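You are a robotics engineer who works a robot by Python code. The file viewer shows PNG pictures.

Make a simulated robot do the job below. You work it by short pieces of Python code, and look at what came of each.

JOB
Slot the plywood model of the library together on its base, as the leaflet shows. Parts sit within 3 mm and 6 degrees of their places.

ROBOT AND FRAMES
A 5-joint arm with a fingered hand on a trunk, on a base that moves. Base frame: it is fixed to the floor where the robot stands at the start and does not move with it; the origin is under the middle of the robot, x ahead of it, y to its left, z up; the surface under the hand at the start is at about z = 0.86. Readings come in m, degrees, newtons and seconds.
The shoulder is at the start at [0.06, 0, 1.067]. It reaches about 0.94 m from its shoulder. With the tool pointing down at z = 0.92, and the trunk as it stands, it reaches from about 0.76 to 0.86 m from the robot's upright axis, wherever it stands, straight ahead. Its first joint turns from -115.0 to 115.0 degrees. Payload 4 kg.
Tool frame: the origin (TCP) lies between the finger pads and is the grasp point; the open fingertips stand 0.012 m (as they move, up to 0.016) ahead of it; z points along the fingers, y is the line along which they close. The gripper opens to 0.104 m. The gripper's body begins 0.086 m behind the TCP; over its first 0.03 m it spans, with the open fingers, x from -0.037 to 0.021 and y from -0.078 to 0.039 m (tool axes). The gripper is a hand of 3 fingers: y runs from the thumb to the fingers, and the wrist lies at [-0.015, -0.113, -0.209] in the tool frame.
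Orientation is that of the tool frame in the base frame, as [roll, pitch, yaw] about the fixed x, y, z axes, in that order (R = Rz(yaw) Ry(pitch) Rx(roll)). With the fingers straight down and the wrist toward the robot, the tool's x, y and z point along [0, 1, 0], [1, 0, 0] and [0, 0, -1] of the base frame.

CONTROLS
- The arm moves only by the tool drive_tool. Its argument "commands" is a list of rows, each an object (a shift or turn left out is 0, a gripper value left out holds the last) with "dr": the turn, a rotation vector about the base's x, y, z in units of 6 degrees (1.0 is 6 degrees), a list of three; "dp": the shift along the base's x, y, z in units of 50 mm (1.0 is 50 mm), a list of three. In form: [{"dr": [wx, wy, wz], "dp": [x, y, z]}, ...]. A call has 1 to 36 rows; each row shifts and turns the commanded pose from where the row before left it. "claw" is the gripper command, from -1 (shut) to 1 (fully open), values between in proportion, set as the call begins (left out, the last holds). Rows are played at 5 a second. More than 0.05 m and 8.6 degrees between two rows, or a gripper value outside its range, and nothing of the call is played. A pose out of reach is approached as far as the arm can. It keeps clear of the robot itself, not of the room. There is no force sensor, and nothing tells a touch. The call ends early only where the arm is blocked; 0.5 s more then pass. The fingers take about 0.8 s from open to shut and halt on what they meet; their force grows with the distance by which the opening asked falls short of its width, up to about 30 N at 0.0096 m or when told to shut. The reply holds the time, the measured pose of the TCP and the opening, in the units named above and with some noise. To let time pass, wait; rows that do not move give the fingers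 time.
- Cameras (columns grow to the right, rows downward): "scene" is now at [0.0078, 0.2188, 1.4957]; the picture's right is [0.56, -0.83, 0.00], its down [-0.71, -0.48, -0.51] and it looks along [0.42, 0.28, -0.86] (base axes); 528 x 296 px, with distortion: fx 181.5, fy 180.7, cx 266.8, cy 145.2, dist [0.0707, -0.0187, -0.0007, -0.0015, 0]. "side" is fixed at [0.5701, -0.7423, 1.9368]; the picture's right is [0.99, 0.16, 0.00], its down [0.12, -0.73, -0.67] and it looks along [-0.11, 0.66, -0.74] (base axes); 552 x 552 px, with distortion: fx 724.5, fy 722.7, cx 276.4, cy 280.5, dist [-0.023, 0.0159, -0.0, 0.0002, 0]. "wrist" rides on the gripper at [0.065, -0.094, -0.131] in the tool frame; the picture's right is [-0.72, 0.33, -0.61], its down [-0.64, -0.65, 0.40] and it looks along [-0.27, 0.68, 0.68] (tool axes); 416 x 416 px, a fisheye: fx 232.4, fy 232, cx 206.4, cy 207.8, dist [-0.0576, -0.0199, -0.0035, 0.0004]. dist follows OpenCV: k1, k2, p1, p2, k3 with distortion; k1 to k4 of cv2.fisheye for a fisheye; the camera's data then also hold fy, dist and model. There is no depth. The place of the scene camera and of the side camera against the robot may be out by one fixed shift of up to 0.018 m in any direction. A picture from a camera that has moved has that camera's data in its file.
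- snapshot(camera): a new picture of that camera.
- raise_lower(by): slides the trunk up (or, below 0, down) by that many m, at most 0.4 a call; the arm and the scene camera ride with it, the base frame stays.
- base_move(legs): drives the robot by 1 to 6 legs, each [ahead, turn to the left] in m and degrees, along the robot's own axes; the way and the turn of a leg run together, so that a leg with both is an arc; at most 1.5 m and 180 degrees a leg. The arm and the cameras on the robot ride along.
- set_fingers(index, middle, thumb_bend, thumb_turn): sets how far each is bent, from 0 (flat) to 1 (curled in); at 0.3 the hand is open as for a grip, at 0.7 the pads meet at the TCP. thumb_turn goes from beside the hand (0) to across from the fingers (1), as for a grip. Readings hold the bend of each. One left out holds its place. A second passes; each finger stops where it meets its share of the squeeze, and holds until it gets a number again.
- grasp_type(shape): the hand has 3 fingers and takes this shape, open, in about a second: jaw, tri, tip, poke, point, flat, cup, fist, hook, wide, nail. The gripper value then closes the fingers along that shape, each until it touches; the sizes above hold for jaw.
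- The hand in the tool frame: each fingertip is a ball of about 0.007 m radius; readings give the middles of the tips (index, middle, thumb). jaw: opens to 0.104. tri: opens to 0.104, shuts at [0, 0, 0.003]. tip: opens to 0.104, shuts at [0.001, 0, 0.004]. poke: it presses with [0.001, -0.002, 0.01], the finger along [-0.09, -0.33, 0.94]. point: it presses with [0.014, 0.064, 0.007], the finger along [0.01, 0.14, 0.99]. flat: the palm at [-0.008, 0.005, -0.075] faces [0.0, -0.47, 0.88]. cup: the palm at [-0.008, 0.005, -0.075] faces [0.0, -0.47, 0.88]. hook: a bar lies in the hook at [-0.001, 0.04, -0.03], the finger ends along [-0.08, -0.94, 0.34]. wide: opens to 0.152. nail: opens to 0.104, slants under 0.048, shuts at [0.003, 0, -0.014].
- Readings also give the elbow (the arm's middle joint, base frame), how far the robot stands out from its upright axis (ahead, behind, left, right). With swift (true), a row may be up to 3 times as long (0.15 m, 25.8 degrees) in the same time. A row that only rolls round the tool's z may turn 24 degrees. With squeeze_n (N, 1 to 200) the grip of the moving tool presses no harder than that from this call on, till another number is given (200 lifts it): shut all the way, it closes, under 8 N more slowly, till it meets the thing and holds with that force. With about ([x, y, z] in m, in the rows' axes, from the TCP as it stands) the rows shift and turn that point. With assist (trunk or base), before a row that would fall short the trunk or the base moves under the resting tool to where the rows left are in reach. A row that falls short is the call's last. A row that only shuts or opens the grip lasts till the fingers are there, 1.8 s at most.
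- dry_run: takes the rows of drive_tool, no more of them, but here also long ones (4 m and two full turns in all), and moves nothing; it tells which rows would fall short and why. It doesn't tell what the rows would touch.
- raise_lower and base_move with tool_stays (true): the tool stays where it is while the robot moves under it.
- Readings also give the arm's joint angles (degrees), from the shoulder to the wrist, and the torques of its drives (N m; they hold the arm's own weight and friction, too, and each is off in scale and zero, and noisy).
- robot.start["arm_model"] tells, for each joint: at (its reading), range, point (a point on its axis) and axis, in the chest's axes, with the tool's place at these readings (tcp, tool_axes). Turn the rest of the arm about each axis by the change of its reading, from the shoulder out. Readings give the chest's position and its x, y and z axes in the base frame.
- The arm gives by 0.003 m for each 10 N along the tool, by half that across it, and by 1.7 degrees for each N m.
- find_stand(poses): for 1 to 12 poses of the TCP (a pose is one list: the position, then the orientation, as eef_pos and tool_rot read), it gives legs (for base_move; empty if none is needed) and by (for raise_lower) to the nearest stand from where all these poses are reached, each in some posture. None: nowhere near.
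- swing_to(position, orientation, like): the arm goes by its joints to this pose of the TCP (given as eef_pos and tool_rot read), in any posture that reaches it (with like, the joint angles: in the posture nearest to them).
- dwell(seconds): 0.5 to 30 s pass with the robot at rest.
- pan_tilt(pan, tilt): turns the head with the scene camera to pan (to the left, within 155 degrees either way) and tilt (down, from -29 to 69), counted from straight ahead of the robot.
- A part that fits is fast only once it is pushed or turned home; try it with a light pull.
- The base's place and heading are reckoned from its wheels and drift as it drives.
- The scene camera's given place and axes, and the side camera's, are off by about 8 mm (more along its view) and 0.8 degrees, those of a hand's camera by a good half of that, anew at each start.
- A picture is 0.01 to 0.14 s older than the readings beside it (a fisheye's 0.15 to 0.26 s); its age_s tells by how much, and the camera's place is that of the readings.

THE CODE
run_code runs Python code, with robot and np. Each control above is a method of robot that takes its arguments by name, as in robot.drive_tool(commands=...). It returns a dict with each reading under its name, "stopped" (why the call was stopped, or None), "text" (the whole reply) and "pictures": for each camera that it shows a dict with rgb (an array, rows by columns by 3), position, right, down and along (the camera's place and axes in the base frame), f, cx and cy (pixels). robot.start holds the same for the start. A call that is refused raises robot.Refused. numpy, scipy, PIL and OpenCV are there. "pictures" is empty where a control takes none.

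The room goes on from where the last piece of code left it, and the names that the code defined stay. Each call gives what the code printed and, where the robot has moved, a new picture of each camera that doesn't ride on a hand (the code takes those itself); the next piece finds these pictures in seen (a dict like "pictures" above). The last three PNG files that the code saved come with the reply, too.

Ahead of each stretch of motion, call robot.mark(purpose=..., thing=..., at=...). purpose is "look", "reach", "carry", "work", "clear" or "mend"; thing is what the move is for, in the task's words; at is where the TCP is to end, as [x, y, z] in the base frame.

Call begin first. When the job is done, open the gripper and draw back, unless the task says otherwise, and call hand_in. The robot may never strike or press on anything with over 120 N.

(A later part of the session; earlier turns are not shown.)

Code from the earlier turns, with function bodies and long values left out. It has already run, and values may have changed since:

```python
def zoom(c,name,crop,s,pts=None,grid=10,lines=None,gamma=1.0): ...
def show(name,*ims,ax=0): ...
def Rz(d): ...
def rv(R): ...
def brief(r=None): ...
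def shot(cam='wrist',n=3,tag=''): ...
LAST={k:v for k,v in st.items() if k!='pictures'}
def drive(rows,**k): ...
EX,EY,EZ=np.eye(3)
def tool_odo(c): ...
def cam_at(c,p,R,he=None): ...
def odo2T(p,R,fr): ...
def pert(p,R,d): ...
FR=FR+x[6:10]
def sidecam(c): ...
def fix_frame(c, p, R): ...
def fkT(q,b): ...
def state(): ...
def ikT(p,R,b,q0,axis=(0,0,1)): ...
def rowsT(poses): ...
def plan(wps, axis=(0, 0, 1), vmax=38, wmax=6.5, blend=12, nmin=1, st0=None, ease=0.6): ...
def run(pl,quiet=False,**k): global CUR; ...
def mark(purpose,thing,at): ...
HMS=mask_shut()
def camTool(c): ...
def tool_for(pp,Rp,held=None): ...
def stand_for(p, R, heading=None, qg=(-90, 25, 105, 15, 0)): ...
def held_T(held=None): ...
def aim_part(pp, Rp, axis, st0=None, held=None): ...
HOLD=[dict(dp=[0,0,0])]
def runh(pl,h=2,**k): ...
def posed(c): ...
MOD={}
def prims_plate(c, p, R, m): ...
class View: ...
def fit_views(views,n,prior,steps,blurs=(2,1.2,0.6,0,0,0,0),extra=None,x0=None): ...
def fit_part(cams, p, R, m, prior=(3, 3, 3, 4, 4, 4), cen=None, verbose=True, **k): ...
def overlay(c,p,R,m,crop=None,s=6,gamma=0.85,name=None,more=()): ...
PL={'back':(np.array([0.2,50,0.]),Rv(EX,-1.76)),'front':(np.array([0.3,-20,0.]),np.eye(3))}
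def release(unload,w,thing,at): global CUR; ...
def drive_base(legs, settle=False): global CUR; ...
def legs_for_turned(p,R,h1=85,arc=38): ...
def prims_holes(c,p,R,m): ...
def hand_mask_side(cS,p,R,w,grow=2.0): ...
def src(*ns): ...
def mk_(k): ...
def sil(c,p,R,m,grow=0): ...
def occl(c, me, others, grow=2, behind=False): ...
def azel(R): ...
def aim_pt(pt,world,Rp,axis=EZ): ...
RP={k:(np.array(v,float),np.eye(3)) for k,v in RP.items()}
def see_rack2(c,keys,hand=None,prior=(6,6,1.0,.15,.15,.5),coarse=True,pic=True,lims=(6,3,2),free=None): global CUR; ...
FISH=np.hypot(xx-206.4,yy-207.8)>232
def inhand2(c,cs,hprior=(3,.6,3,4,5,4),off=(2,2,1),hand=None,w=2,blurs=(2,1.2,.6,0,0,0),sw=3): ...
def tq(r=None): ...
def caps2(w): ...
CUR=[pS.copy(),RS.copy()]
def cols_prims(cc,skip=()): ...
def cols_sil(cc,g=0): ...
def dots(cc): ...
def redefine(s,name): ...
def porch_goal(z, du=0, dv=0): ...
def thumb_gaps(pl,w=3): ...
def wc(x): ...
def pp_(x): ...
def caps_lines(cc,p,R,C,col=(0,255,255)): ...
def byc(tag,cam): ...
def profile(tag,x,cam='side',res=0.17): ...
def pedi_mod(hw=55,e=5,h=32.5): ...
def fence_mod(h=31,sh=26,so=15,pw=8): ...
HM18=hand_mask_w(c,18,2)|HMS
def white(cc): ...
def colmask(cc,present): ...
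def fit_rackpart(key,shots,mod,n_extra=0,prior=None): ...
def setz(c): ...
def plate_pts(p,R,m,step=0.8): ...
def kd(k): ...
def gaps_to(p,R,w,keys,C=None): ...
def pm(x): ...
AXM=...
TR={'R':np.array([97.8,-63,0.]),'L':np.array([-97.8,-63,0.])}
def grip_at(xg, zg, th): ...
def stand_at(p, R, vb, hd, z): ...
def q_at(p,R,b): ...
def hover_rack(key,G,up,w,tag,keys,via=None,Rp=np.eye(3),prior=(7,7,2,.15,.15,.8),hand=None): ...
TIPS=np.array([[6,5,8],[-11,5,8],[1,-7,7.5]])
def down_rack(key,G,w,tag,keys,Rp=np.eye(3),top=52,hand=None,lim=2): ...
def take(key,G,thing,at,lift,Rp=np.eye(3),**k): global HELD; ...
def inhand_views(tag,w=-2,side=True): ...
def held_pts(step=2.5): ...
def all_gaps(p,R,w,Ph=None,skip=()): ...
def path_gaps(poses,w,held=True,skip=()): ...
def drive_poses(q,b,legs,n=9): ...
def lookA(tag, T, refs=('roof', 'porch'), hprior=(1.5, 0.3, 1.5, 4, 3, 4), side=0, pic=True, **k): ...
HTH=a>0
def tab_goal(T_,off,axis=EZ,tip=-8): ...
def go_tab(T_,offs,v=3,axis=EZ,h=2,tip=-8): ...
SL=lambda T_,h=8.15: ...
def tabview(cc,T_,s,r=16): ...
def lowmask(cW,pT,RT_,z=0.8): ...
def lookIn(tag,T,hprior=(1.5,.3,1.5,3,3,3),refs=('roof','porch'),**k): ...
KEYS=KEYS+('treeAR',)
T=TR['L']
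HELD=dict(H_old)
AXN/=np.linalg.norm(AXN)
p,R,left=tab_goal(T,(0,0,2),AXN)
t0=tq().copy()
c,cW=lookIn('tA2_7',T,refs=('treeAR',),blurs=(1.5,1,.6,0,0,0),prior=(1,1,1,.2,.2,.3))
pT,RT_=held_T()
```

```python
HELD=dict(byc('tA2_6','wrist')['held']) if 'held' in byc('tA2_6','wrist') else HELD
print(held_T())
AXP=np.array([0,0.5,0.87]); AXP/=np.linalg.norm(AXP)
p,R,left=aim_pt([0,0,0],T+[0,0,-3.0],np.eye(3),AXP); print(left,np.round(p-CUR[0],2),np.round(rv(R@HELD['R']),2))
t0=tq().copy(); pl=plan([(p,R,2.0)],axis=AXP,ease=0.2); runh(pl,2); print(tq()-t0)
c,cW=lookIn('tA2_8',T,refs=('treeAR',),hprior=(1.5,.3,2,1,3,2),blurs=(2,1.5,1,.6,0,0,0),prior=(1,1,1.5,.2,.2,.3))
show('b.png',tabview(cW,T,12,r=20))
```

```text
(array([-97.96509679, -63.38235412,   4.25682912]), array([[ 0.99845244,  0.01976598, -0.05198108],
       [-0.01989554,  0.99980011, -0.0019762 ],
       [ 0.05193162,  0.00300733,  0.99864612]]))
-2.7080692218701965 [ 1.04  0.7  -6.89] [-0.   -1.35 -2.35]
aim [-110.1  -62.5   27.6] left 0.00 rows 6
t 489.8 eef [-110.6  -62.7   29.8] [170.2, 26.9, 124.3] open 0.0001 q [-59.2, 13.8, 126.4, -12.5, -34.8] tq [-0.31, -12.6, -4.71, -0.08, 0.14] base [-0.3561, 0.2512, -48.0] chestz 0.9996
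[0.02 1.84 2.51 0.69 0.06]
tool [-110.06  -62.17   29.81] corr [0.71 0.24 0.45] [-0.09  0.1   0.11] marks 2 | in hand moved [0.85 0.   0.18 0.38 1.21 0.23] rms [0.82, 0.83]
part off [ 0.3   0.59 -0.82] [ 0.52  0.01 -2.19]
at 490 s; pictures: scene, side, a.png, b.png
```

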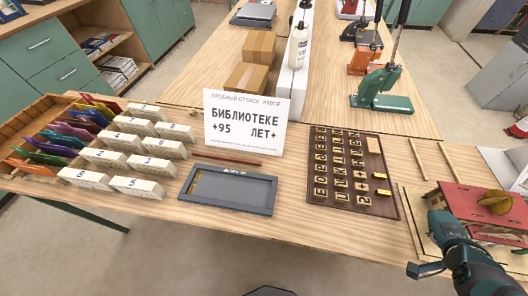

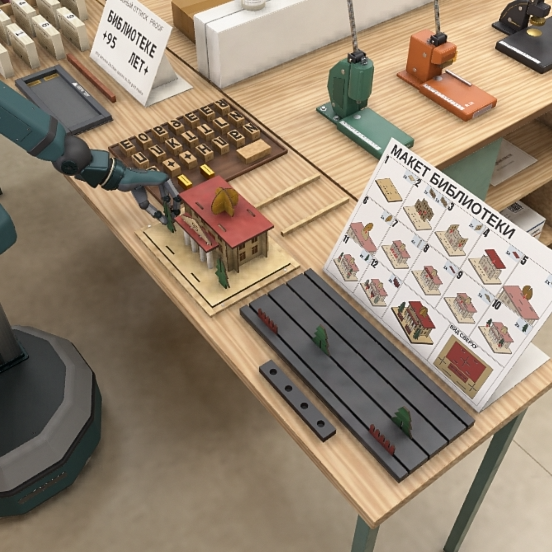

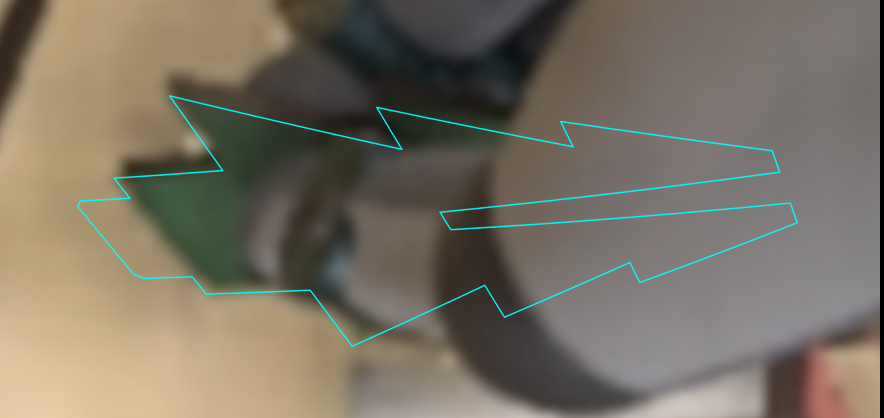

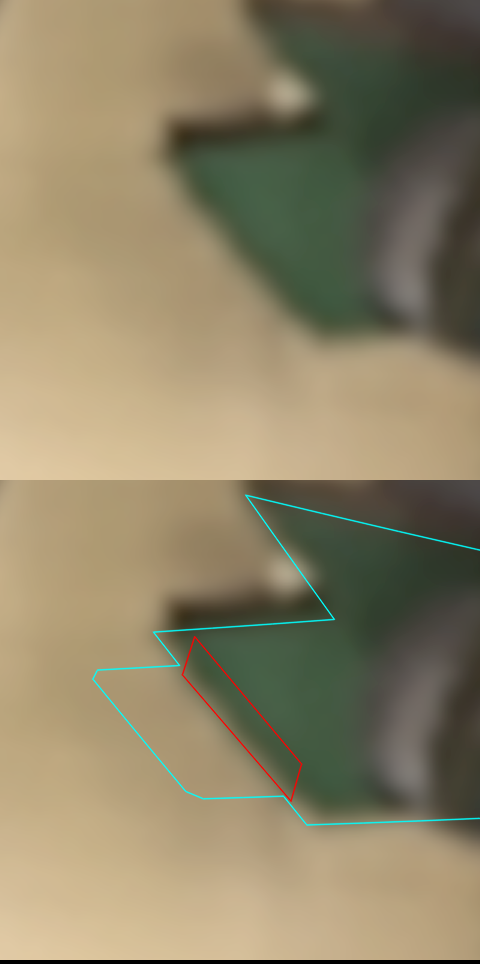

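```python
print(TIPS, LAST['fingertips']); print(MOD['treeA']['poly']); print(MOD['treeB']['poly']); print({k:v for k,v in MOD['treeB'].items() if k!='poly'})
print(RP); print(KEYS)
for th,xg,zg in((52,-3,59),(45,-2.5,60),(58,-2,58)):
    G=grip_at(xg,zg,th); print(th,np.round((TIPS-G['p'])@G['R'],1).tolist(),azel(tool_for([0,0,0],np.eye(3),G)[1]))
cS=sidecam(shot('side',1,'tmp')); print(cS['position'] if 'position' in cS else cS.keys())
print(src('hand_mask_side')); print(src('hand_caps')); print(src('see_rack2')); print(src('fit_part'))
```

```text
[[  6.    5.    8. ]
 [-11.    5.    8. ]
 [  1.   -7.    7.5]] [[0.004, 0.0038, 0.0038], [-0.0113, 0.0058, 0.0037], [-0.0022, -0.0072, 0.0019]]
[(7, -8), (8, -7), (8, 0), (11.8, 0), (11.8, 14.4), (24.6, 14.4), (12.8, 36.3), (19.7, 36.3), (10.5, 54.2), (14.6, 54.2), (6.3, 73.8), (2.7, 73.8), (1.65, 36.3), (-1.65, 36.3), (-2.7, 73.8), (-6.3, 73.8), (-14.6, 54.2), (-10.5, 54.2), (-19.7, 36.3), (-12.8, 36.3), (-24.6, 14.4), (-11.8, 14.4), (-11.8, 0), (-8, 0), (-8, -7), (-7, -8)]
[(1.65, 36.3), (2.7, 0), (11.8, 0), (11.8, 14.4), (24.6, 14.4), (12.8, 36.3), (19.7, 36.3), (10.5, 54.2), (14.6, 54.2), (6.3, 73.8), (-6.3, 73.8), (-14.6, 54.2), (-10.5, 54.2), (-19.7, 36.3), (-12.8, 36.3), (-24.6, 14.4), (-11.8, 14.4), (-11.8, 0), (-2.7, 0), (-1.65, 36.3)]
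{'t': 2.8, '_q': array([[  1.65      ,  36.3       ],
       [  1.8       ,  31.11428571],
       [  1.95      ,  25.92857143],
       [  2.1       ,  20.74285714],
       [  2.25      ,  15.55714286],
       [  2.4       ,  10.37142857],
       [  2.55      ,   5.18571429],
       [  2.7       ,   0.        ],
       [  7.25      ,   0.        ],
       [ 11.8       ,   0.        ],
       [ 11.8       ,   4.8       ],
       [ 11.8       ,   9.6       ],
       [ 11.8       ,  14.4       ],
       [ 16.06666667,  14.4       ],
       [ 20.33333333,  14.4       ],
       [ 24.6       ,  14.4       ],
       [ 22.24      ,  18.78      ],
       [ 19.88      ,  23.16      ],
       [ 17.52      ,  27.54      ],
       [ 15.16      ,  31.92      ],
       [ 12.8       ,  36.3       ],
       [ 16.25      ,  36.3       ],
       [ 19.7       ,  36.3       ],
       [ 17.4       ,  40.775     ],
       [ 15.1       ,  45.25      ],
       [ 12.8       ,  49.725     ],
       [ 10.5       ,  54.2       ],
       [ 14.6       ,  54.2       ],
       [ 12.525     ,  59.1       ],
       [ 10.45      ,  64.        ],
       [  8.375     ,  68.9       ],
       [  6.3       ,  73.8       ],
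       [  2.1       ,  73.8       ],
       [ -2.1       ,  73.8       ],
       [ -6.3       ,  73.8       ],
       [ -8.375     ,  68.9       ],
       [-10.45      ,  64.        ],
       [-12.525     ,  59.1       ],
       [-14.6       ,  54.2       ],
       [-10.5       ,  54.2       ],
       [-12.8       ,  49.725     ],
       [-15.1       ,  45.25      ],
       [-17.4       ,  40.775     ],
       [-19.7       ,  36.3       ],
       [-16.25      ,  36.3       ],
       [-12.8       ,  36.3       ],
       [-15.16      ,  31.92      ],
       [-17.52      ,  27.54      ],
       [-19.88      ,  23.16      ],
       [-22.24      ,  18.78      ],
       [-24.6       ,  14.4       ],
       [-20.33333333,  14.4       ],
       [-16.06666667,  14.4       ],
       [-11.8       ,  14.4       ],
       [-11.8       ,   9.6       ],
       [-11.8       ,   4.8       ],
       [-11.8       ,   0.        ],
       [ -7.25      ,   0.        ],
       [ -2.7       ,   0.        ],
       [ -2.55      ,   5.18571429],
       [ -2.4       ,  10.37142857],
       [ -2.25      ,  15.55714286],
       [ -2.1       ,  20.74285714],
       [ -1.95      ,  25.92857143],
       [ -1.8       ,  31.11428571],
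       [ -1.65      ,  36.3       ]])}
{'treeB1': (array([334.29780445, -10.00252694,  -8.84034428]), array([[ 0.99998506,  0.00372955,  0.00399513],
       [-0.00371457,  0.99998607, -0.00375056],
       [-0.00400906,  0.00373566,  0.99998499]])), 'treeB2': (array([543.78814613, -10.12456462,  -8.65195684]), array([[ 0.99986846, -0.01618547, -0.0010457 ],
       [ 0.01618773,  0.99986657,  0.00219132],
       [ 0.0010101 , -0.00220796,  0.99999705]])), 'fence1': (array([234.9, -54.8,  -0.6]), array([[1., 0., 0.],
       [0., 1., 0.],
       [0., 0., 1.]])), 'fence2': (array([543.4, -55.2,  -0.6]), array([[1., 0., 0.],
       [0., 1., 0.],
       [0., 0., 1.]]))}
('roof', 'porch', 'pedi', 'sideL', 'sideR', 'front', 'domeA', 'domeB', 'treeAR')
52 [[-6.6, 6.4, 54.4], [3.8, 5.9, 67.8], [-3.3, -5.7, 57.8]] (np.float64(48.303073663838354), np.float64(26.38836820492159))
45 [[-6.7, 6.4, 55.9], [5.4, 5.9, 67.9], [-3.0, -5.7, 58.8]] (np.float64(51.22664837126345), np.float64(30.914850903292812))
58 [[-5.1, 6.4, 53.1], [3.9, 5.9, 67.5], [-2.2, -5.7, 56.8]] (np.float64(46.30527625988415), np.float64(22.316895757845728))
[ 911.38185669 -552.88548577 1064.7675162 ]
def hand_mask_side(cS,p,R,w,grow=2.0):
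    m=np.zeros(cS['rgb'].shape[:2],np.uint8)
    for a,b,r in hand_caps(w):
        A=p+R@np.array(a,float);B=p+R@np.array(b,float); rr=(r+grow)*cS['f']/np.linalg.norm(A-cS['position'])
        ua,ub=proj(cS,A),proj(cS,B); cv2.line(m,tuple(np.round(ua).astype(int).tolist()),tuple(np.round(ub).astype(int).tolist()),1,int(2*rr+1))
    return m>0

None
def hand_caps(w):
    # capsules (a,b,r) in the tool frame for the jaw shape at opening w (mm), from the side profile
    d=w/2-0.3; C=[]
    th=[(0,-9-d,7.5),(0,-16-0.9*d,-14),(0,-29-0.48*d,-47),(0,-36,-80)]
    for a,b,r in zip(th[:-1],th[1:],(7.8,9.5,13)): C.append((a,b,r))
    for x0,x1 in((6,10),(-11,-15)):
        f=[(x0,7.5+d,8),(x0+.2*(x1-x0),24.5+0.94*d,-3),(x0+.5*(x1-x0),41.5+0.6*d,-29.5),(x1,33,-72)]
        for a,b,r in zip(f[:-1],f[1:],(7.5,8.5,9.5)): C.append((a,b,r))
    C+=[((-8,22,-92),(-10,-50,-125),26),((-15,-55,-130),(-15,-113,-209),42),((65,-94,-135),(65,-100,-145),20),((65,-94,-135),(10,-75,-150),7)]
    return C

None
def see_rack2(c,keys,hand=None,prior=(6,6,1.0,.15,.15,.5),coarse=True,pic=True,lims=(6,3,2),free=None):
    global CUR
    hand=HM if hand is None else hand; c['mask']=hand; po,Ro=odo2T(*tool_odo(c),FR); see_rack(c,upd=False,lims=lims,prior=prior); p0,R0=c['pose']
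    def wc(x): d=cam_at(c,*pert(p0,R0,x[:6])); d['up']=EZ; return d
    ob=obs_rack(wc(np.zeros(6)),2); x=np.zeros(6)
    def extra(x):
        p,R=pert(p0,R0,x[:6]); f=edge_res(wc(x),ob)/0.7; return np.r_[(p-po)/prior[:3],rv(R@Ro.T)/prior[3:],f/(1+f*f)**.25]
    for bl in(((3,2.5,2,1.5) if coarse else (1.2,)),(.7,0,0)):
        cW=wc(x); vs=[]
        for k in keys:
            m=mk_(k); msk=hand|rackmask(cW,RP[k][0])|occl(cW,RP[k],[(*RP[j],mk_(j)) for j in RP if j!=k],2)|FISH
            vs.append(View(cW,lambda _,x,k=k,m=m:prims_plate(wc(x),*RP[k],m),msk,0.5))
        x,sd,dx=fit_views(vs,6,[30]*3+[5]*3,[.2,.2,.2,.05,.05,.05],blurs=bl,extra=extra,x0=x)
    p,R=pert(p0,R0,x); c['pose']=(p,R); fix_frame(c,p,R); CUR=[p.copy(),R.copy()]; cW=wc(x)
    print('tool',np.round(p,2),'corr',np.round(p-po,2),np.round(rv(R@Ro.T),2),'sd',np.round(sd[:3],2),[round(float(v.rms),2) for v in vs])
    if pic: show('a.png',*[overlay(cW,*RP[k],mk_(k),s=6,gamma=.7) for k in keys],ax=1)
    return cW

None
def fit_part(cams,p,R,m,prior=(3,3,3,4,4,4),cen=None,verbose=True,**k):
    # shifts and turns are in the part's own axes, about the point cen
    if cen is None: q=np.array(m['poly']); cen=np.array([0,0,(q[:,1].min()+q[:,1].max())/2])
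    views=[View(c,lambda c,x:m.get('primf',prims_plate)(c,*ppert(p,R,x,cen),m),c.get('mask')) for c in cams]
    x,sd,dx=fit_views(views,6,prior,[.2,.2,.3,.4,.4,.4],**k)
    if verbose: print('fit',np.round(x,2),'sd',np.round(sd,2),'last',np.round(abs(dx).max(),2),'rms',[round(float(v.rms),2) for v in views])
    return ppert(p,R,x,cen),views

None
at 490 s; pictures: none, as the robot has not moved
```

```python
PL['treeAL']=(TR['L'].copy(),np.eye(3)); KEYS+=('treeAL',) if 'treeAL' not in KEYS else ()
GB=grip_at(-2.5,58.5,52)
q,b=state(); pg,Rg=tool_for(RP['treeB1'][0],np.eye(3),GB); d,q1,left,b1=stand_for(pg,Rg); print(pg,d,np.round(q1,1),left,b1)
print('now',all_gaps(*CUR,14,skip=('treeAL',)),gaps_to(*CUR,14,['treeAL']))
# pose before the drive that ends 95 mm over the grip
qh=q_at(pg+[0,0,95],Rg,b1)[0]; ph,Rh=fkT(qh,b); print(qh,ph)
zt=CUR[1][:,2]
wps=[(CUR[0]-zt*30+[-8,0,0],CUR[1],12),(CUR[0]+[-45,-8,95],None,30),(np.array([-100,-50,195.]),None,38),(np.array([40,-30,200.]),Rh,40),(ph,Rh,36)]
pl=plan(wps,blend=40,ease=0.4); print(len(pl['rows']),pl['left'],np.round(pl['qs'],0))
for p,R in pl['poses']: print(np.round(p),all_gaps(p,R,14))
print(path_gaps(drive_poses(pl['q'],b,[[d/1000,0]]),14,held=False))
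```

```text
[325.84184986  -9.46109736  54.34190506] 230.30873023867986 [-48.2  33.2  98.8 -15.6 -61.5] 0.0011713220670924714 [-2.19463530e+02 -5.18587705e+02  1.51376268e-01  1.31833911e+02]
now [(6.7, 'front', 7)] {'treeAL': (4.7, 0)}
[-48.2  25.2  94.3  -3.1 -61.5] [ 95.09348439  -9.82182416 149.34185702]
17 3.6270556175876543e-13 [[-60.  13. 127. -12. -35.]
 [-60.  12. 127. -11. -35.]
 [-60.  10. 127. -10. -35.]
 [-61.   9. 128.  -9. -35.]
 [-62.   6. 128.  -5. -35.]
 [-62.   2. 127.  -1. -35.]
 [-62.  -0. 124.   3. -35.]
 [-61.  -0. 119.   9. -35.]
 [-59.   1. 113.  13. -35.]
 [-57.   3. 110.  13. -40.]
 [-55.   6. 108.  10. -46.]
 [-53.   9. 105.   7. -52.]
 [-52.  12. 104.   3. -58.]
 [-50.  15. 102.  -1. -61.]
 [-49.  19.  99.  -1. -61.]
 [-49.  22.  96.  -2. -61.]
 [-48.  25.  94.  -3. -62.]]
[-110.  -62.   30.] [(4.7, 'treeAL', 0)]
[-114.  -63.   35.] [(5.0, 'treeAL', 6)]
[-119.  -63.   41.] [(4.4, 'treeAL', 6)]
[-124.  -64.   47.] [(3.7, 'treeAL', 6)]
[-130.  -65.   55.] [(3.6, 'treeAL', 6)]
[-139.  -67.   76.] [(14.7, 'treeAL', 6)]
[-146.  -68.  102.] [(33.6, 'treeAL', 6)]
[-146.  -67.  128.] [(50.9, 'roof', 6)]
[-130.  -61.  157.] [(65.7, 'roof', 3)]
[-106.  -53.  182.] [(81.0, 'roof', 3)]
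[-76. -47. 195.] [(82.9, 'domeA', 6)]
[-43. -42. 197.] [(66.2, 'domeA', 3)]
[-11. -37. 198.] [(53.2, 'domeB', 3)]
[ 19. -33. 198.] [(52.5, 'domeB', 3)]
[ 45. -27. 190.] [(50.9, 'domeA', 4)]
[ 65. -21. 177.] [(49.2, 'domeA', 4)]
[ 81. -15. 162.] [(46.8, 'domeA', 5)]
[ 95. -10. 149.] [(44.2, 'domeA', 5)]
[(44.2, 'domeA', 5)]
at 490 s; pictures: none, as the robot has not moved
```

```python
release(2.0,14,'tree',np.array([-146,-68,102.]))
pl=plan(wps,blend=40,ease=0.4); rows=pl['rows']
drive(HOLD*1+rows[:7]); mark('reach','tree',pg); drive(rows[7:]); CUR=[pl['end'][0].copy(),pl['end'][1].copy()]; brief()
d,q1,left,b1=stand_for(pg,Rg); drive_base([[d/1000,0]])
cs=shot('side',8,'treesA'); cS=sidecam(cs); cS['up']=EZ
show('a.png',overlay(cS,*PL['treeAL'],MOD['treeA'],s=11),overlay(cS,*PL['treeAR'],MOD['treeA'],s=11),zoom(cS,None,(130,160,310,320),4,grid=0),ax=1)
```

```text
t 495.8 eef [ 95.2  -9.1 149.2] [173.6, 52.0, 130.3] open 0.0142 q [-48.2, 25.2, 94.0, -2.7, -61.8] tq [-0.21, -21.71, -8.57, -0.85, 0.06] base [-0.3561, 0.2512, -48.0] chestz 0.9995
by legs [325.3  -9.2 149.3] by wheels [325.8  -9.  149.1] heading diff 0.18
at 498 s; pictures: scene, side, a.png
```

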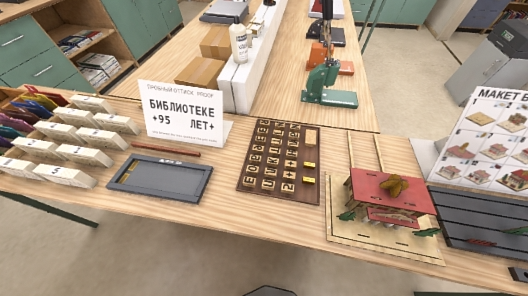

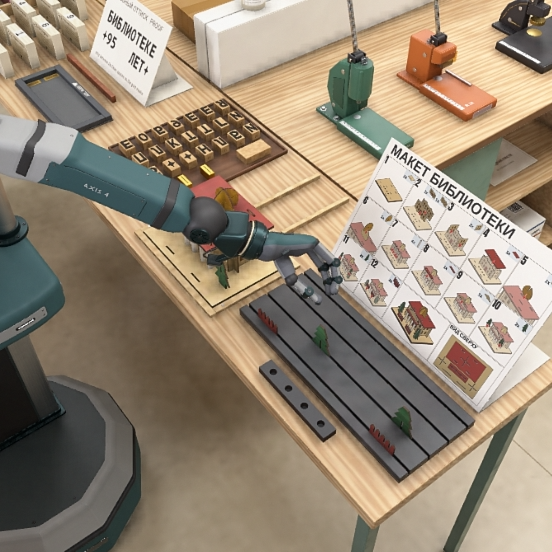

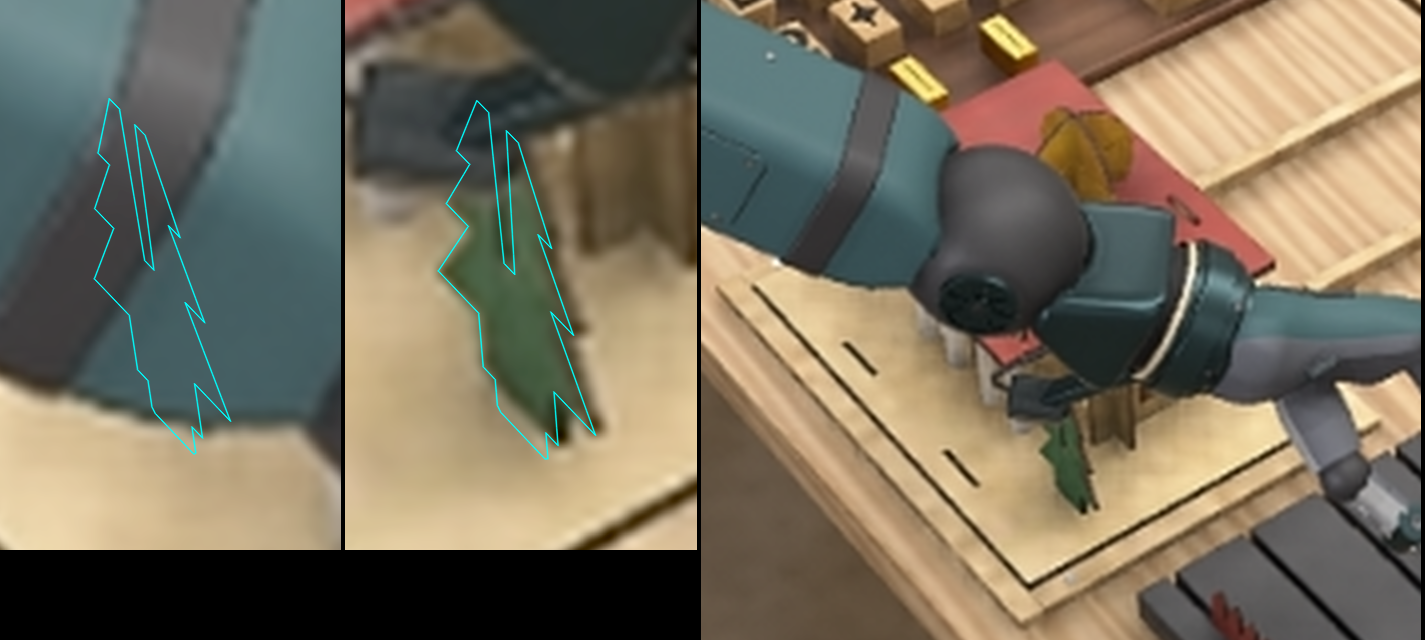

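```python
c=shot('wrist',6,'tB1_0'); cW=see_rack2(c,('treeB1','fence1'),hand=HM18,prior=(5,5,2,.15,.15,.6)); 
ph,Rh,left=aim_part(RP['treeB1'][0]+[0,0,30],np.eye(3),EZ,held=GB); print(left)
pl=plan([(ph,Rh,25)],ease=0.5); print(path_gaps(pl['poses'],18,held=False))
```

```text
seen [324.7  -6.  148.7] turn [  5.08 -52.06   1.05] corr [-0.56  3.52  0.72 -0.03 -0.03 -0.1 ] sd [0.5 0.2 0.4] [('g0', 49), ('g1', 71), ('g2', 77), ('g3', 79), ('B', 4), ('L1', 9), ('L2', 7)] []
tool [322.85  -5.85 147.94] corr [-2.41  3.69 -0.01] [ 0.1  -0.16 -0.22] sd [0.17 0.14 0.24] [0.69, 0.66]
-0.6002933118621534
[(12.1, 'treeB1', 3)]
at 498 s; pictures: a.png
```

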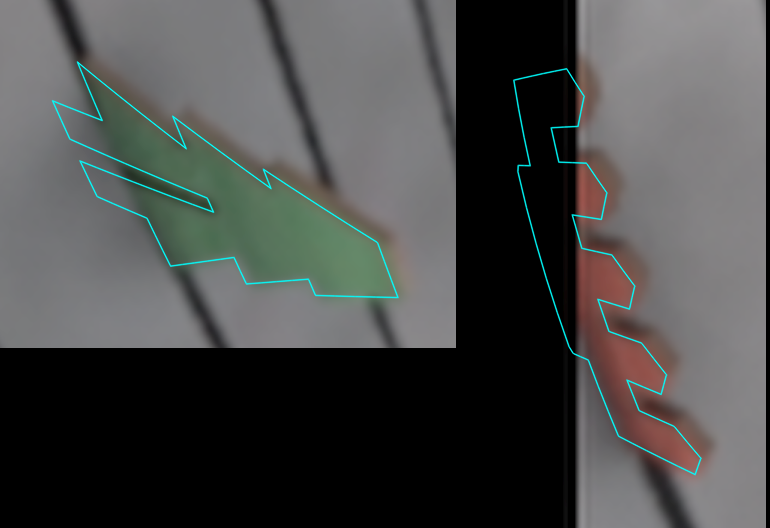

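```python
c=down_rack('treeB1',GB,14,'tB1_1',('treeB1',),top=45,hand=HM18|HMS)
```

```text
clear [(4.6, 'treeB1', 0), (4.6, 'treeB1', 0)] left 0.00 rows 8
left -0.6
aim [325.8  -9.4  54.3] left 0.00 rows 10
t 499.8 eef [327.3  -9.7  54. ] [173.4, 51.9, 129.7] open 0.0142 q [-47.8, 33.0, 98.7, -15.2, -61.7] tq [-0.15, -23.61, -7.96, -0.73, 0.12] base [-0.204, 0.0794, -47.7] chestz 1.0005
seen [326.7  -9.3  53.5] turn [  4.73 -52.05   0.6 ] corr [ 0.03  0.08 -0.64 -0.16 -0.07  0.04] sd [0.1 0.1 0.2] [('g0', 33), ('g1', 85), ('g2', 76), ('g3', 56), ('F', 91), ('L0', 15), ('L1', 9), ('L2', 5)] []
tool [326.6   -9.24  53.41] corr [-0.04  0.13 -0.72] [-0.11 -0.09  0.03] sd [0.1  0.08 0.11] [0.91]
tips on the part [[-5.4, 15.5, 53.1], [3.8, 15.6, 66.9], [-1.7, -13.2, 57.4]] off [ 0.75  0.13 -0.93]
at 500 s; pictures: scene, side, a.png
```

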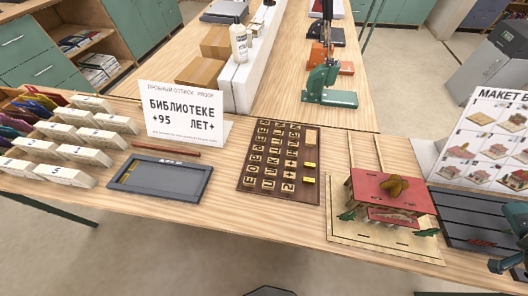

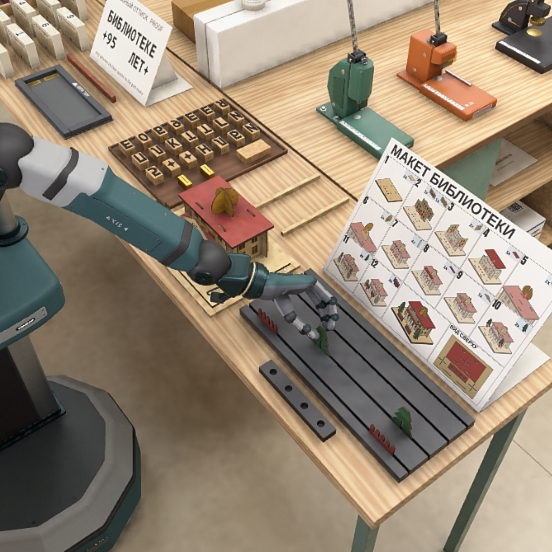

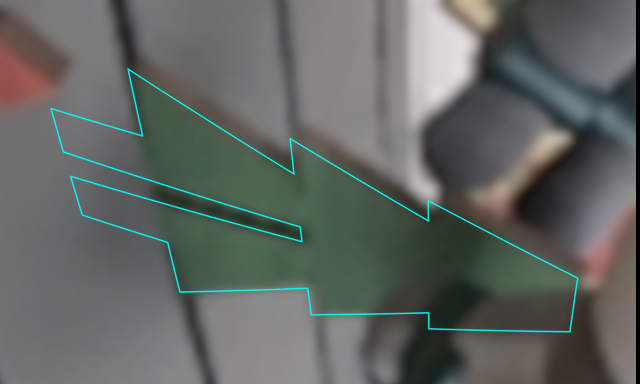

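```python
RZ=Rz(90); T=TR['L']
q,b=state()
for hd in (55,64,75,85):
    pp,Rq=tool_for(T+[0,0,80],RZ,GB); legs,b1,o=legs_for_turned(pp,Rq,h1=hd,arc=20)
    print(hd,np.round(legs,3).tolist(),np.round(b1,1),q_at(pp,Rq,b1),q_at(pp-[0,0,58],Rq,b1),q_at(pp+[0,0,80],Rq,b1))
cS=sidecam(shot('side',1,'tmp'))
for z in (80,27):
    pp,Rq=tool_for(T+[0,0,z],RZ,GB); print(all_gaps(pp,Rq,-2,skip=('treeAL',)),gaps_to(pp,Rq,-2,['treeAL']),all_gaps(pp,Rq,14,skip=('treeAL',)))
    m=hand_mask_side(cS,pp,Rq,-2); im=dict(cS); im['rgb']=np.where(m[...,None],cS['rgb']//3,cS['rgb'])
    show('a%d.png'%z,zoom(im,None,(120,100,300,260),5,grid=0,lines=[(np.vstack([u,u[:1]]),(0,255,255)) for l,u in prims_plate(cS,T+[0,0,z],RZ,MOD['treeB']) if l==1]))
```

```text
55 [[0.47, 0.0], [0.02, 55.144]] [ 262.5 -504.6   55.   130. ] (array([-83.3,   2.7, 126. , -12.3, -61.5]), -0.01) (array([-83.3,   9.3, 129.5, -22.4, -61.5]), -0.01) (array([-83.3,  -3.6, 118.6,   1.3, -61.5]), -0.01)
64 [[0.472, 0.0], [0.02, 64.144]] [ 263.9 -503.4   64.   130. ] (array([-74.3,   1.3, 127.7, -12.5, -61.5]), -0.0) (array([-74.3,   8. , 131.2, -22.8, -61.5]), -0.0) (array([-74.3,  -5.1, 120.2,   1.3, -61.5]), -0.0)
75 [[0.479, 0.0], [0.02, 75.144]] [ 268.8 -502.2   75.   130. ] (array([-63.3,   0. , 129.1, -12.7, -61.5]), -0.0) (array([-63.3,   6.9, 132.7, -23.2, -61.5]), -0.0) (array([-63.3,  -6.4, 121.5,   1.3, -61.5]), -0.0)
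85 [[0.487, 0.0], [0.02, 85.144]] [ 276.  -501.2   85.   130. ] (array([-53.3,  -0.6, 129.8, -12.8, -61.5]), 0.0) (array([-53.3,   6.3, 133.4, -23.4, -61.5]), 0.0) (array([-53.3,  -7.1, 122.2,   1.3, -61.5]), 0.0)
[(51.7, 'roof', 0)] {'treeAL': (52.9, 3)} [(51.1, 'roof', 0)]
[(19.3, 'roof', 6)] {'treeAL': (1.3, 3)} [(21.9, 'roof', 0)]
at 500 s; pictures: a80.png, a27.png
```

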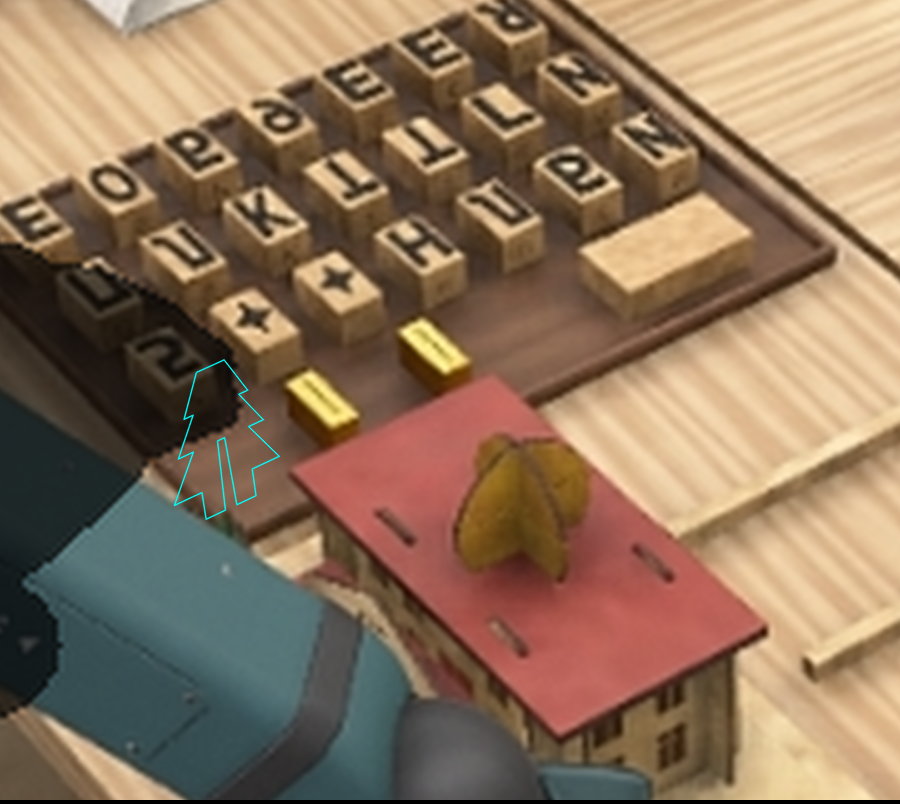

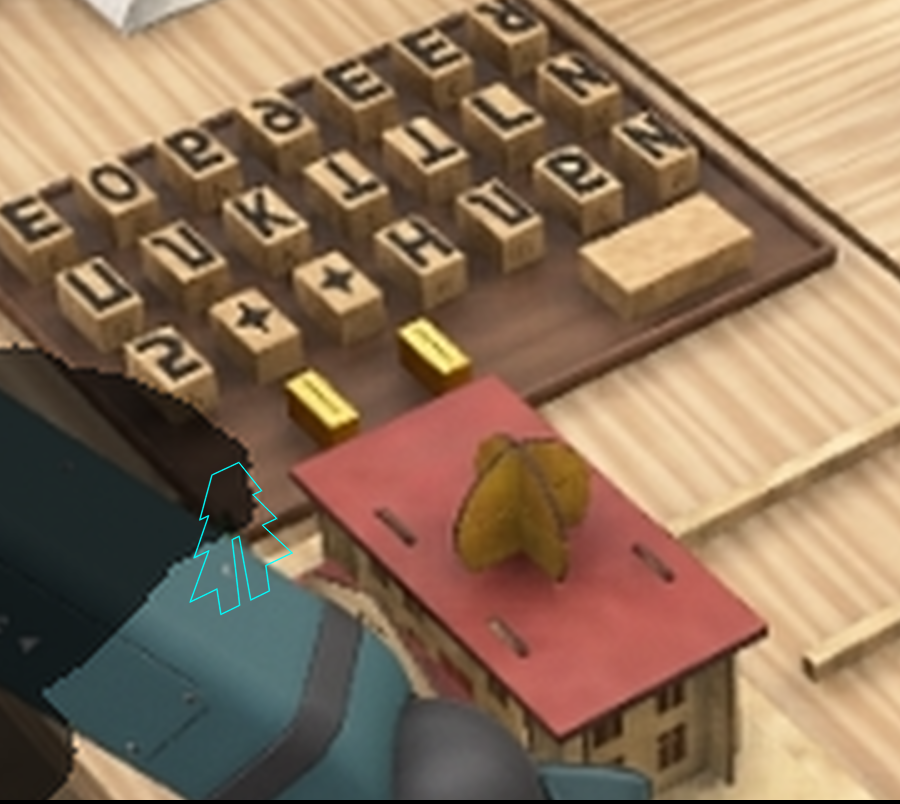

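```python
pp,Rq=tool_for(T+[0,0,80],RZ,GB); legs,b1,o=legs_for_turned(pp,Rq,h1=64,arc=20)
qc=q_at(pp+[0,0,85],Rq,b1)[0]; q,b=state(); pc,Rc=fkT(qc,b); print(pc,qc)
HELD=dict(kind='treeB',p=GB['p'],R=GB['R'],box=(-24.6,24.6,0,73.8))
print(path_gaps(drive_poses(qc,b,legs,n=25),-2))
take('treeB1',GB,'tree',pp-[0,0,54],[(0,0,70)],squeeze_n=14)
cw=shot('wrist',6,'tB1_2'); cs=shot('side',8,'tB1_2'); cw['pose']=tuple(CUR)
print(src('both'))
inhand2(cw,cs,hprior=(2,.6,2,4,4,4),hand=HTH,w=-2)
```

```text
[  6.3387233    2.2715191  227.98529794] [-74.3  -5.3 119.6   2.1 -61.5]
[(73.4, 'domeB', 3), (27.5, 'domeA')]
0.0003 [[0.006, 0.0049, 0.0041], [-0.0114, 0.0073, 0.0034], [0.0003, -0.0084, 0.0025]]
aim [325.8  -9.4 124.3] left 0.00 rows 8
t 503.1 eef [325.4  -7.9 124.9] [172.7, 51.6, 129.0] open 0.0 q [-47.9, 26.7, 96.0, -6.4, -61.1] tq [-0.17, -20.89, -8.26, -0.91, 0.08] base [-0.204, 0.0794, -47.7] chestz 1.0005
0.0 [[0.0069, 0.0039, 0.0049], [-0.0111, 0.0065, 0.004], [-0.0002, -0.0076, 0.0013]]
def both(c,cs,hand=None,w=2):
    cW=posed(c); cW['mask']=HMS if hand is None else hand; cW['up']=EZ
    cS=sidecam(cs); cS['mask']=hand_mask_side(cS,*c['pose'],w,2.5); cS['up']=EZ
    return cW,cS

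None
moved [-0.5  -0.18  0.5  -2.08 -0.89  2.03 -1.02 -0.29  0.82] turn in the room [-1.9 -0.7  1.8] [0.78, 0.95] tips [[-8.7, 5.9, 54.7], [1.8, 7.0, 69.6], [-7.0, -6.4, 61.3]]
at 503 s; pictures: scene, side, a.png
```

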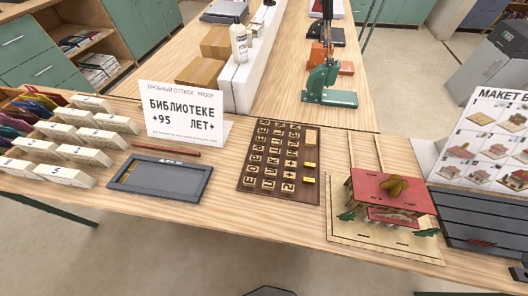

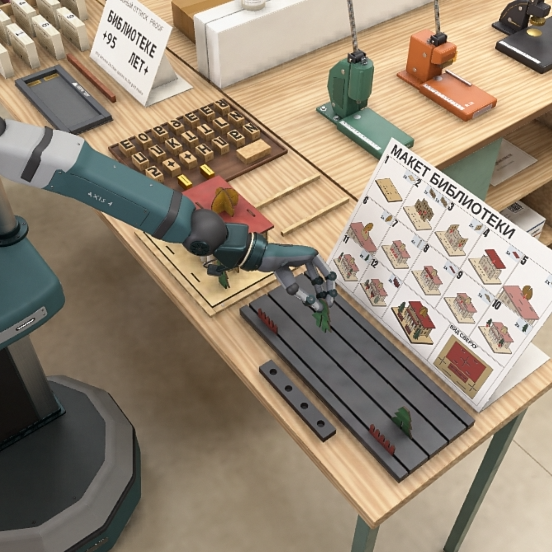

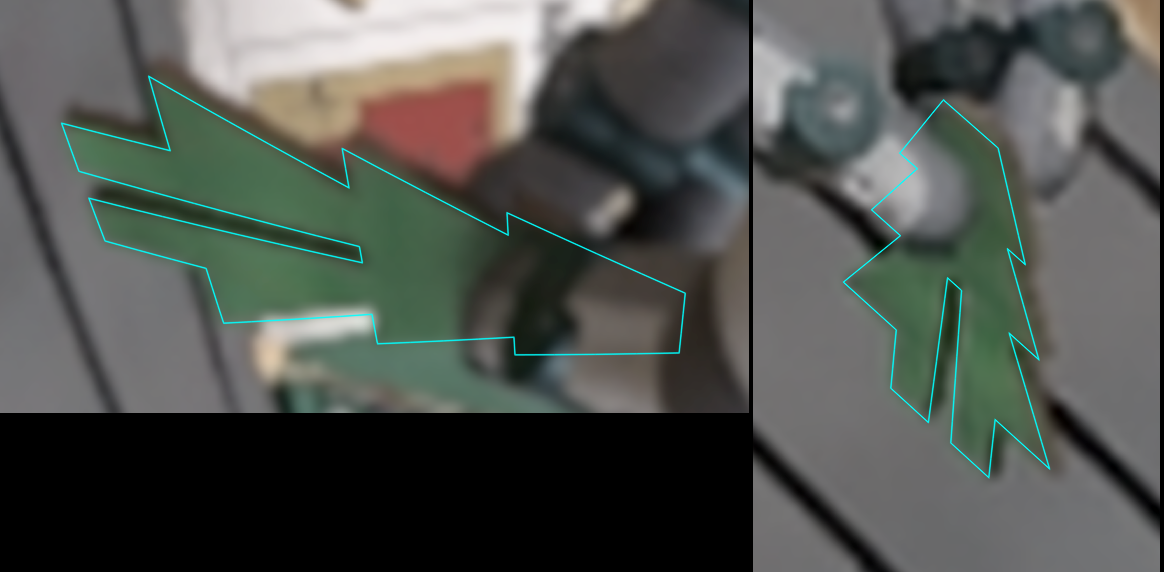

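```python
pp,Rq=tool_for(T+[0,0,80],RZ); legs,b1,o=legs_for_turned(pp,Rq,h1=64,arc=20)
qc=q_at(pp+[0,0,85],Rq,b1)[0]; q,b=state(); pc,Rc=fkT(qc,b); print(np.round(pc),qc,legs)
from scipy.spatial.transform import Slerp
def joint_plan(q1,lift=0,n=None,vdeg=5.5):
    q,b=state(); n=n or int(np.ceil(np.abs(q1-q).max()/vdeg*1.25))
    while True:
        t=np.arange(1,n+1)/n; s=0.5*t+0.5*t*t*(3-2*t); qs=[q+(q1-q)*x for x in s]; poses=[fkT(q,b)]+[fkT(x,b) for x in qs]
        if lift:
            z0,z1=poses[0][0][2],poses[-1][0][2]; qs2=[]; P2=[poses[0]]
            for x,(p,R),qq in zip(s,poses[1:],qs):
                p=p.copy(); p[2]+=lift*np.sin(np.pi*x); q_,d,e=ikT(p,R,b,qq); qs2.append(q_); P2.append(fkT(q_,b))
            qs,poses=qs2,P2
        rows=rowsT(poses)
        if max(np.linalg.norm(r['dp']) for r in rows)<0.97 and max(np.linalg.norm(r['dr']) for r in rows)<1.38: break
        n+=1
    return dict(rows=rows,end=poses[-1],q=qs[-1],left=0,poses=poses,b=b,qs=qs)
pl=joint_plan(qc,lift=35); g=path_gaps(pl['poses'],-2); g2=path_gaps(drive_poses(qc,b,legs,n=25),-2); print(len(pl['rows']),g,g2)
assert min(g[0][0],g[1][0],g2[0][0],g2[1][0])>15
print(robot.dry_run(commands=pl['rows'])['text'][:200])
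run(pl); drive_base(legs); print(state(),held_T()[0])
```

```text
[ 16. -16. 228.] [-72.7  -7.8 122.6   0.7 -59.5] [[np.float64(0.4515805970857589), 0], [0.02, np.float64(64.20177481499766)]]
10 [(76.1, 'domeB', 3), (37.1, 'domeB')] [(74.1, 'domeB', 3), (27.8, 'domeA')]
every row is in reach
fingertips at the last pose, as now bent (base frame): [[0.329, 0.242, 1.09], [0.34, 0.239, 1.104], [0.327, 0.229, 1.096]]
aim [ 16.1 -16.  227.6] left 0.00 rows 10
t 505.6 eef [ 15.8 -16.7 227.7] [169.5, 50.8, 150.3] open 0.0 q [-72.7, -7.7, 122.5, 0.5, -59.0] tq [-0.66, -9.05, -9.41, -0.78, 0.13] base [-0.204, 0.0794, -47.7] chestz 1.0005
by legs [-99.4 -71.4 227.6] by wheels [-93.3 -71.8 228.2] heading diff -0.17
(array([-72.66385649,  -7.68849874, 122.49082804,   0.56519143,
       -59.21351389]), array([ 246.78059863, -504.27116052,   64.07286644,  130.24252648])) [-95.53935572 -63.58868162 165.17234491]
at 511 s; pictures: scene, side
```

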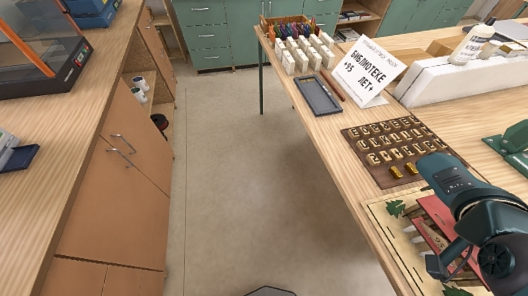

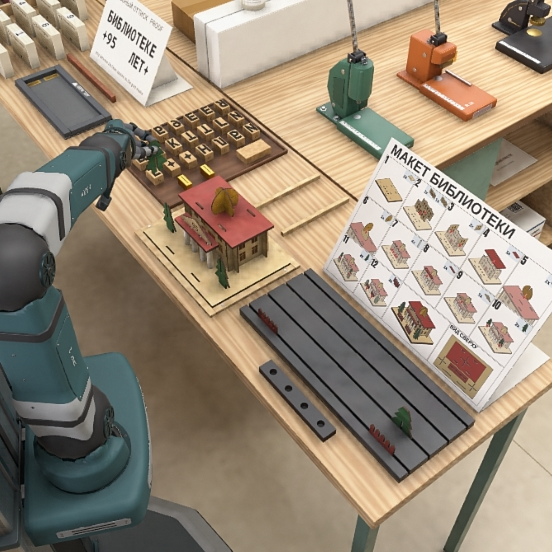

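```python
cs=shot('side',10,'tB1_3'); cS=sidecam(cs); cS['up']=EZ; ims=[]
for k in('treeAL','treeAR'):
    cS['mask']=lowmask(cS,*PL[k],1.5); (p_,R_),vs=fit_part([cS],*PL[k],MOD['treeA'],prior=(.2,.2,2,2,2,.8),cen=np.zeros(3),blurs=(1.2,.6,0,0)); print(k,np.round(p_,2),np.round(rv(R_),2)); ims.append(overlay(cS,p_,R_,MOD['treeA'],s=13))
show('b.png',*ims,ax=1)
c=shot('wrist',6,'tB1_3'); c['pose']=tuple(CUR); cW=posed(c); cW['up']=EZ
L=[]
for k in ('roof','porch','treeAL','pedi'): L+=[(np.vstack([u,u[:1]]),(255,255,0)) for l,u in mk_(k).get('primf',prims_plate)(cW,*PL[k],mk_(k)) if l in(1,4)]
show('a.png',zoom(cW,None,(0,60,330,400),2.8,grid=0,gamma=.85,lines=L))
```

```text
fit [ 0.02  0.16 -0.34  0.29  0.23 -0.99] sd [0.17 0.14 0.41 0.29 0.51 0.36] last 0.25 rms [1.05]
treeAL [-97.78 -62.84  -0.34] [ 0.29  0.23 -0.99]
fit [-0.02 -0.08 -0.75  0.48 -0.09 -0.75] sd [0.17 0.14 0.4  0.36 0.56 0.33] last 0.1 rms [0.96]
treeAR [ 97.78 -63.08  -0.75] [ 0.48 -0.09 -0.75]
at 511 s; pictures: b.png, a.png
```

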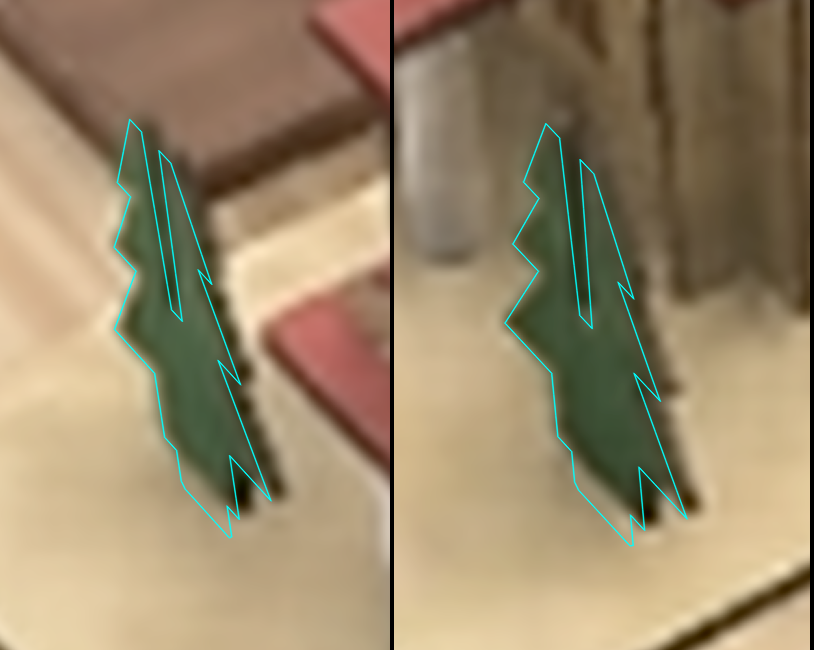

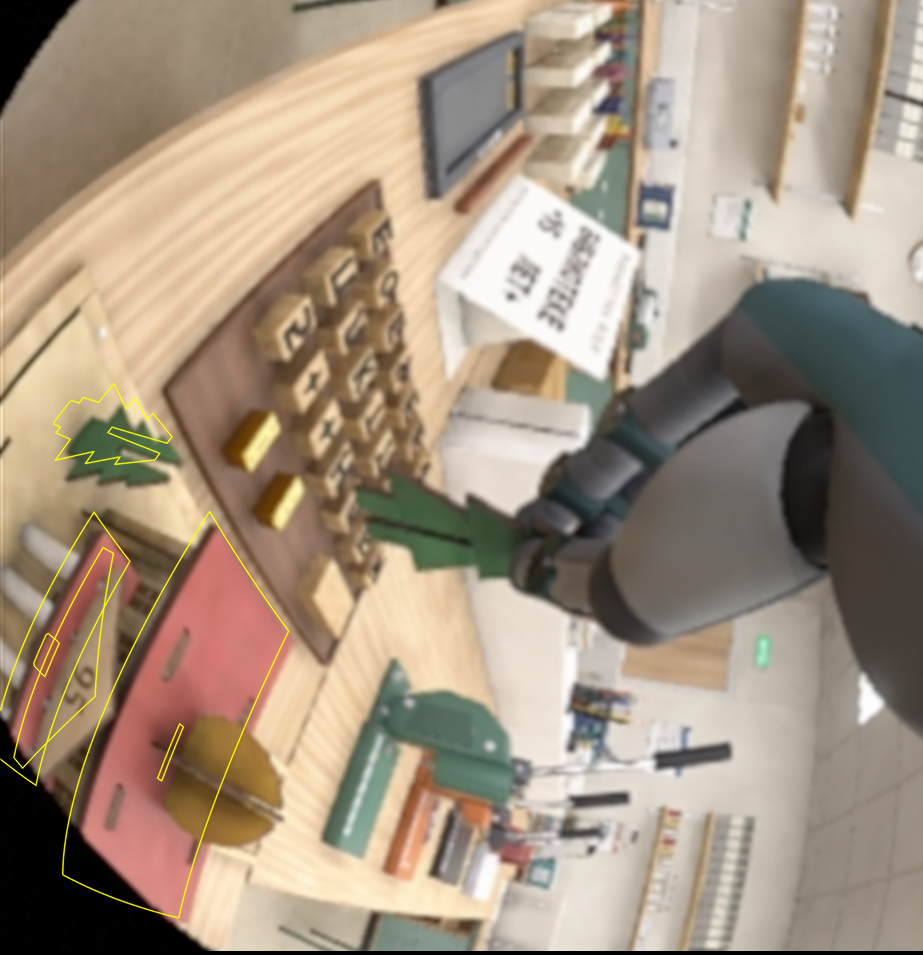

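```python
def see_refs(c,refs,prior=(12,12,1.5,.2,.2,1),x0=None,blurs=(4,3,2,1.5,1,.6,0,0),hand=None,rng=16):
    global CUR
    hand=HMS if hand is None else hand; po,Ro=odo2T(*tool_odo(c),FR); ALL={k:(*PL[k],mk_(k)) for k in PL}
    def wc(x): d=cam_at(c,*pert(po,Ro,x[:6])); d['up']=EZ; return d
    msk=hand|FISH|(sil(camTool(c),HELD['p'],HELD['R'],MOD[HELD['kind']],3) if HELD else False)
    x=np.zeros(6)
    if rng:
        # coarse: the colour of the red roof and of the green tree
        I=c['rgb'].astype(float); red=(I[...,0]-I[...,1]>45)&(I[...,1]-I[...,2]<22); grn=I[...,1]-I[...,0]>8; best=None
        for a in np.arange(-rng,rng+1,2):
            for b_ in np.arange(-rng,rng+1,2):
                cW=wc(np.r_[a,b_,0,0,0,0.]); s=0
                for k in refs:
                    M=sil(cW,*ALL[k],0)&~msk; C=grn if k.startswith('tree') else red
                    if M.sum()>30: s+=(M&C).sum()/M.sum()
                if best is None or s>best[0]: best=(s,a,b_)
        x[:2]=best[1:]; print('coarse',best)
    for bl in (blurs[:4],blurs[4:]):
        cW=wc(x); vs=[View(cW,lambda _,x,k=k:(prims_holes if k=='roof' else mk_(k).get('primf',prims_plate))(wc(x),*ALL[k]),msk|occl(cW,PL[k],[ALL[j] for j in PL if j!=k and j not in('front','back','sideL','sideR')],3)|(lowmask(cW,*PL[k],2) if k.startswith('tree') else False),0.5) for k in refs]
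        x,sd,dx=fit_views(vs,6,prior,[.2,.2,.2,.05,.05,.05],blurs=bl,x0=x)
    p,R=pert(po,Ro,x); c['pose']=(p,R); fix_frame(c,p,R); CUR=[p.copy(),R.copy()]; cW=wc(x); print('tool',np.round(p,2),'corr',np.round(x,2),'sd',np.round(sd,2),[round(float(v.rms),2) for v in vs]); return cW
def refpic(cW,keys,crop,s,name='a.png'):
    L=[]
    for k in keys: L+=[(np.vstack([u,u[:1]]),(255,255,0)) for l,u in mk_(k).get('primf',prims_plate)(cW,*PL[k],mk_(k)) if l in(1,4)]
    if HELD: L+=[(np.vstack([u,u[:1]]),(0,255,255)) for l,u in prims_plate(cW,*held_T(),MOD[HELD['kind']]) if l==1]
    show(name,zoom(cW,None,crop,s,grid=0,gamma=.85,lines=L))
cW=see_refs(c,('roof','treeAL')); refpic(cW,('roof','porch','treeAL','pedi'),(0,160,230,400),4)
print(held_T()[0]); pp,Rq=tool_for(T+[0,0,80],RZ); print(aim_part(T+[0,0,80],RZ,EZ)[2])
```

```text
coarse (np.float64(1.3277178963195322), np.int64(0), np.int64(-12))
tool [-96.87 -81.55 228.96] corr [-1.06 -9.95  0.68 -0.11 -0.12  0.03] sd [0.14 0.22 0.16 0.06 0.03 0.05] [0.85, 1.15]
[-96.17499918 -73.79824822 166.18437928]
-0.4743953618352997
at 511 s; pictures: a.png
```

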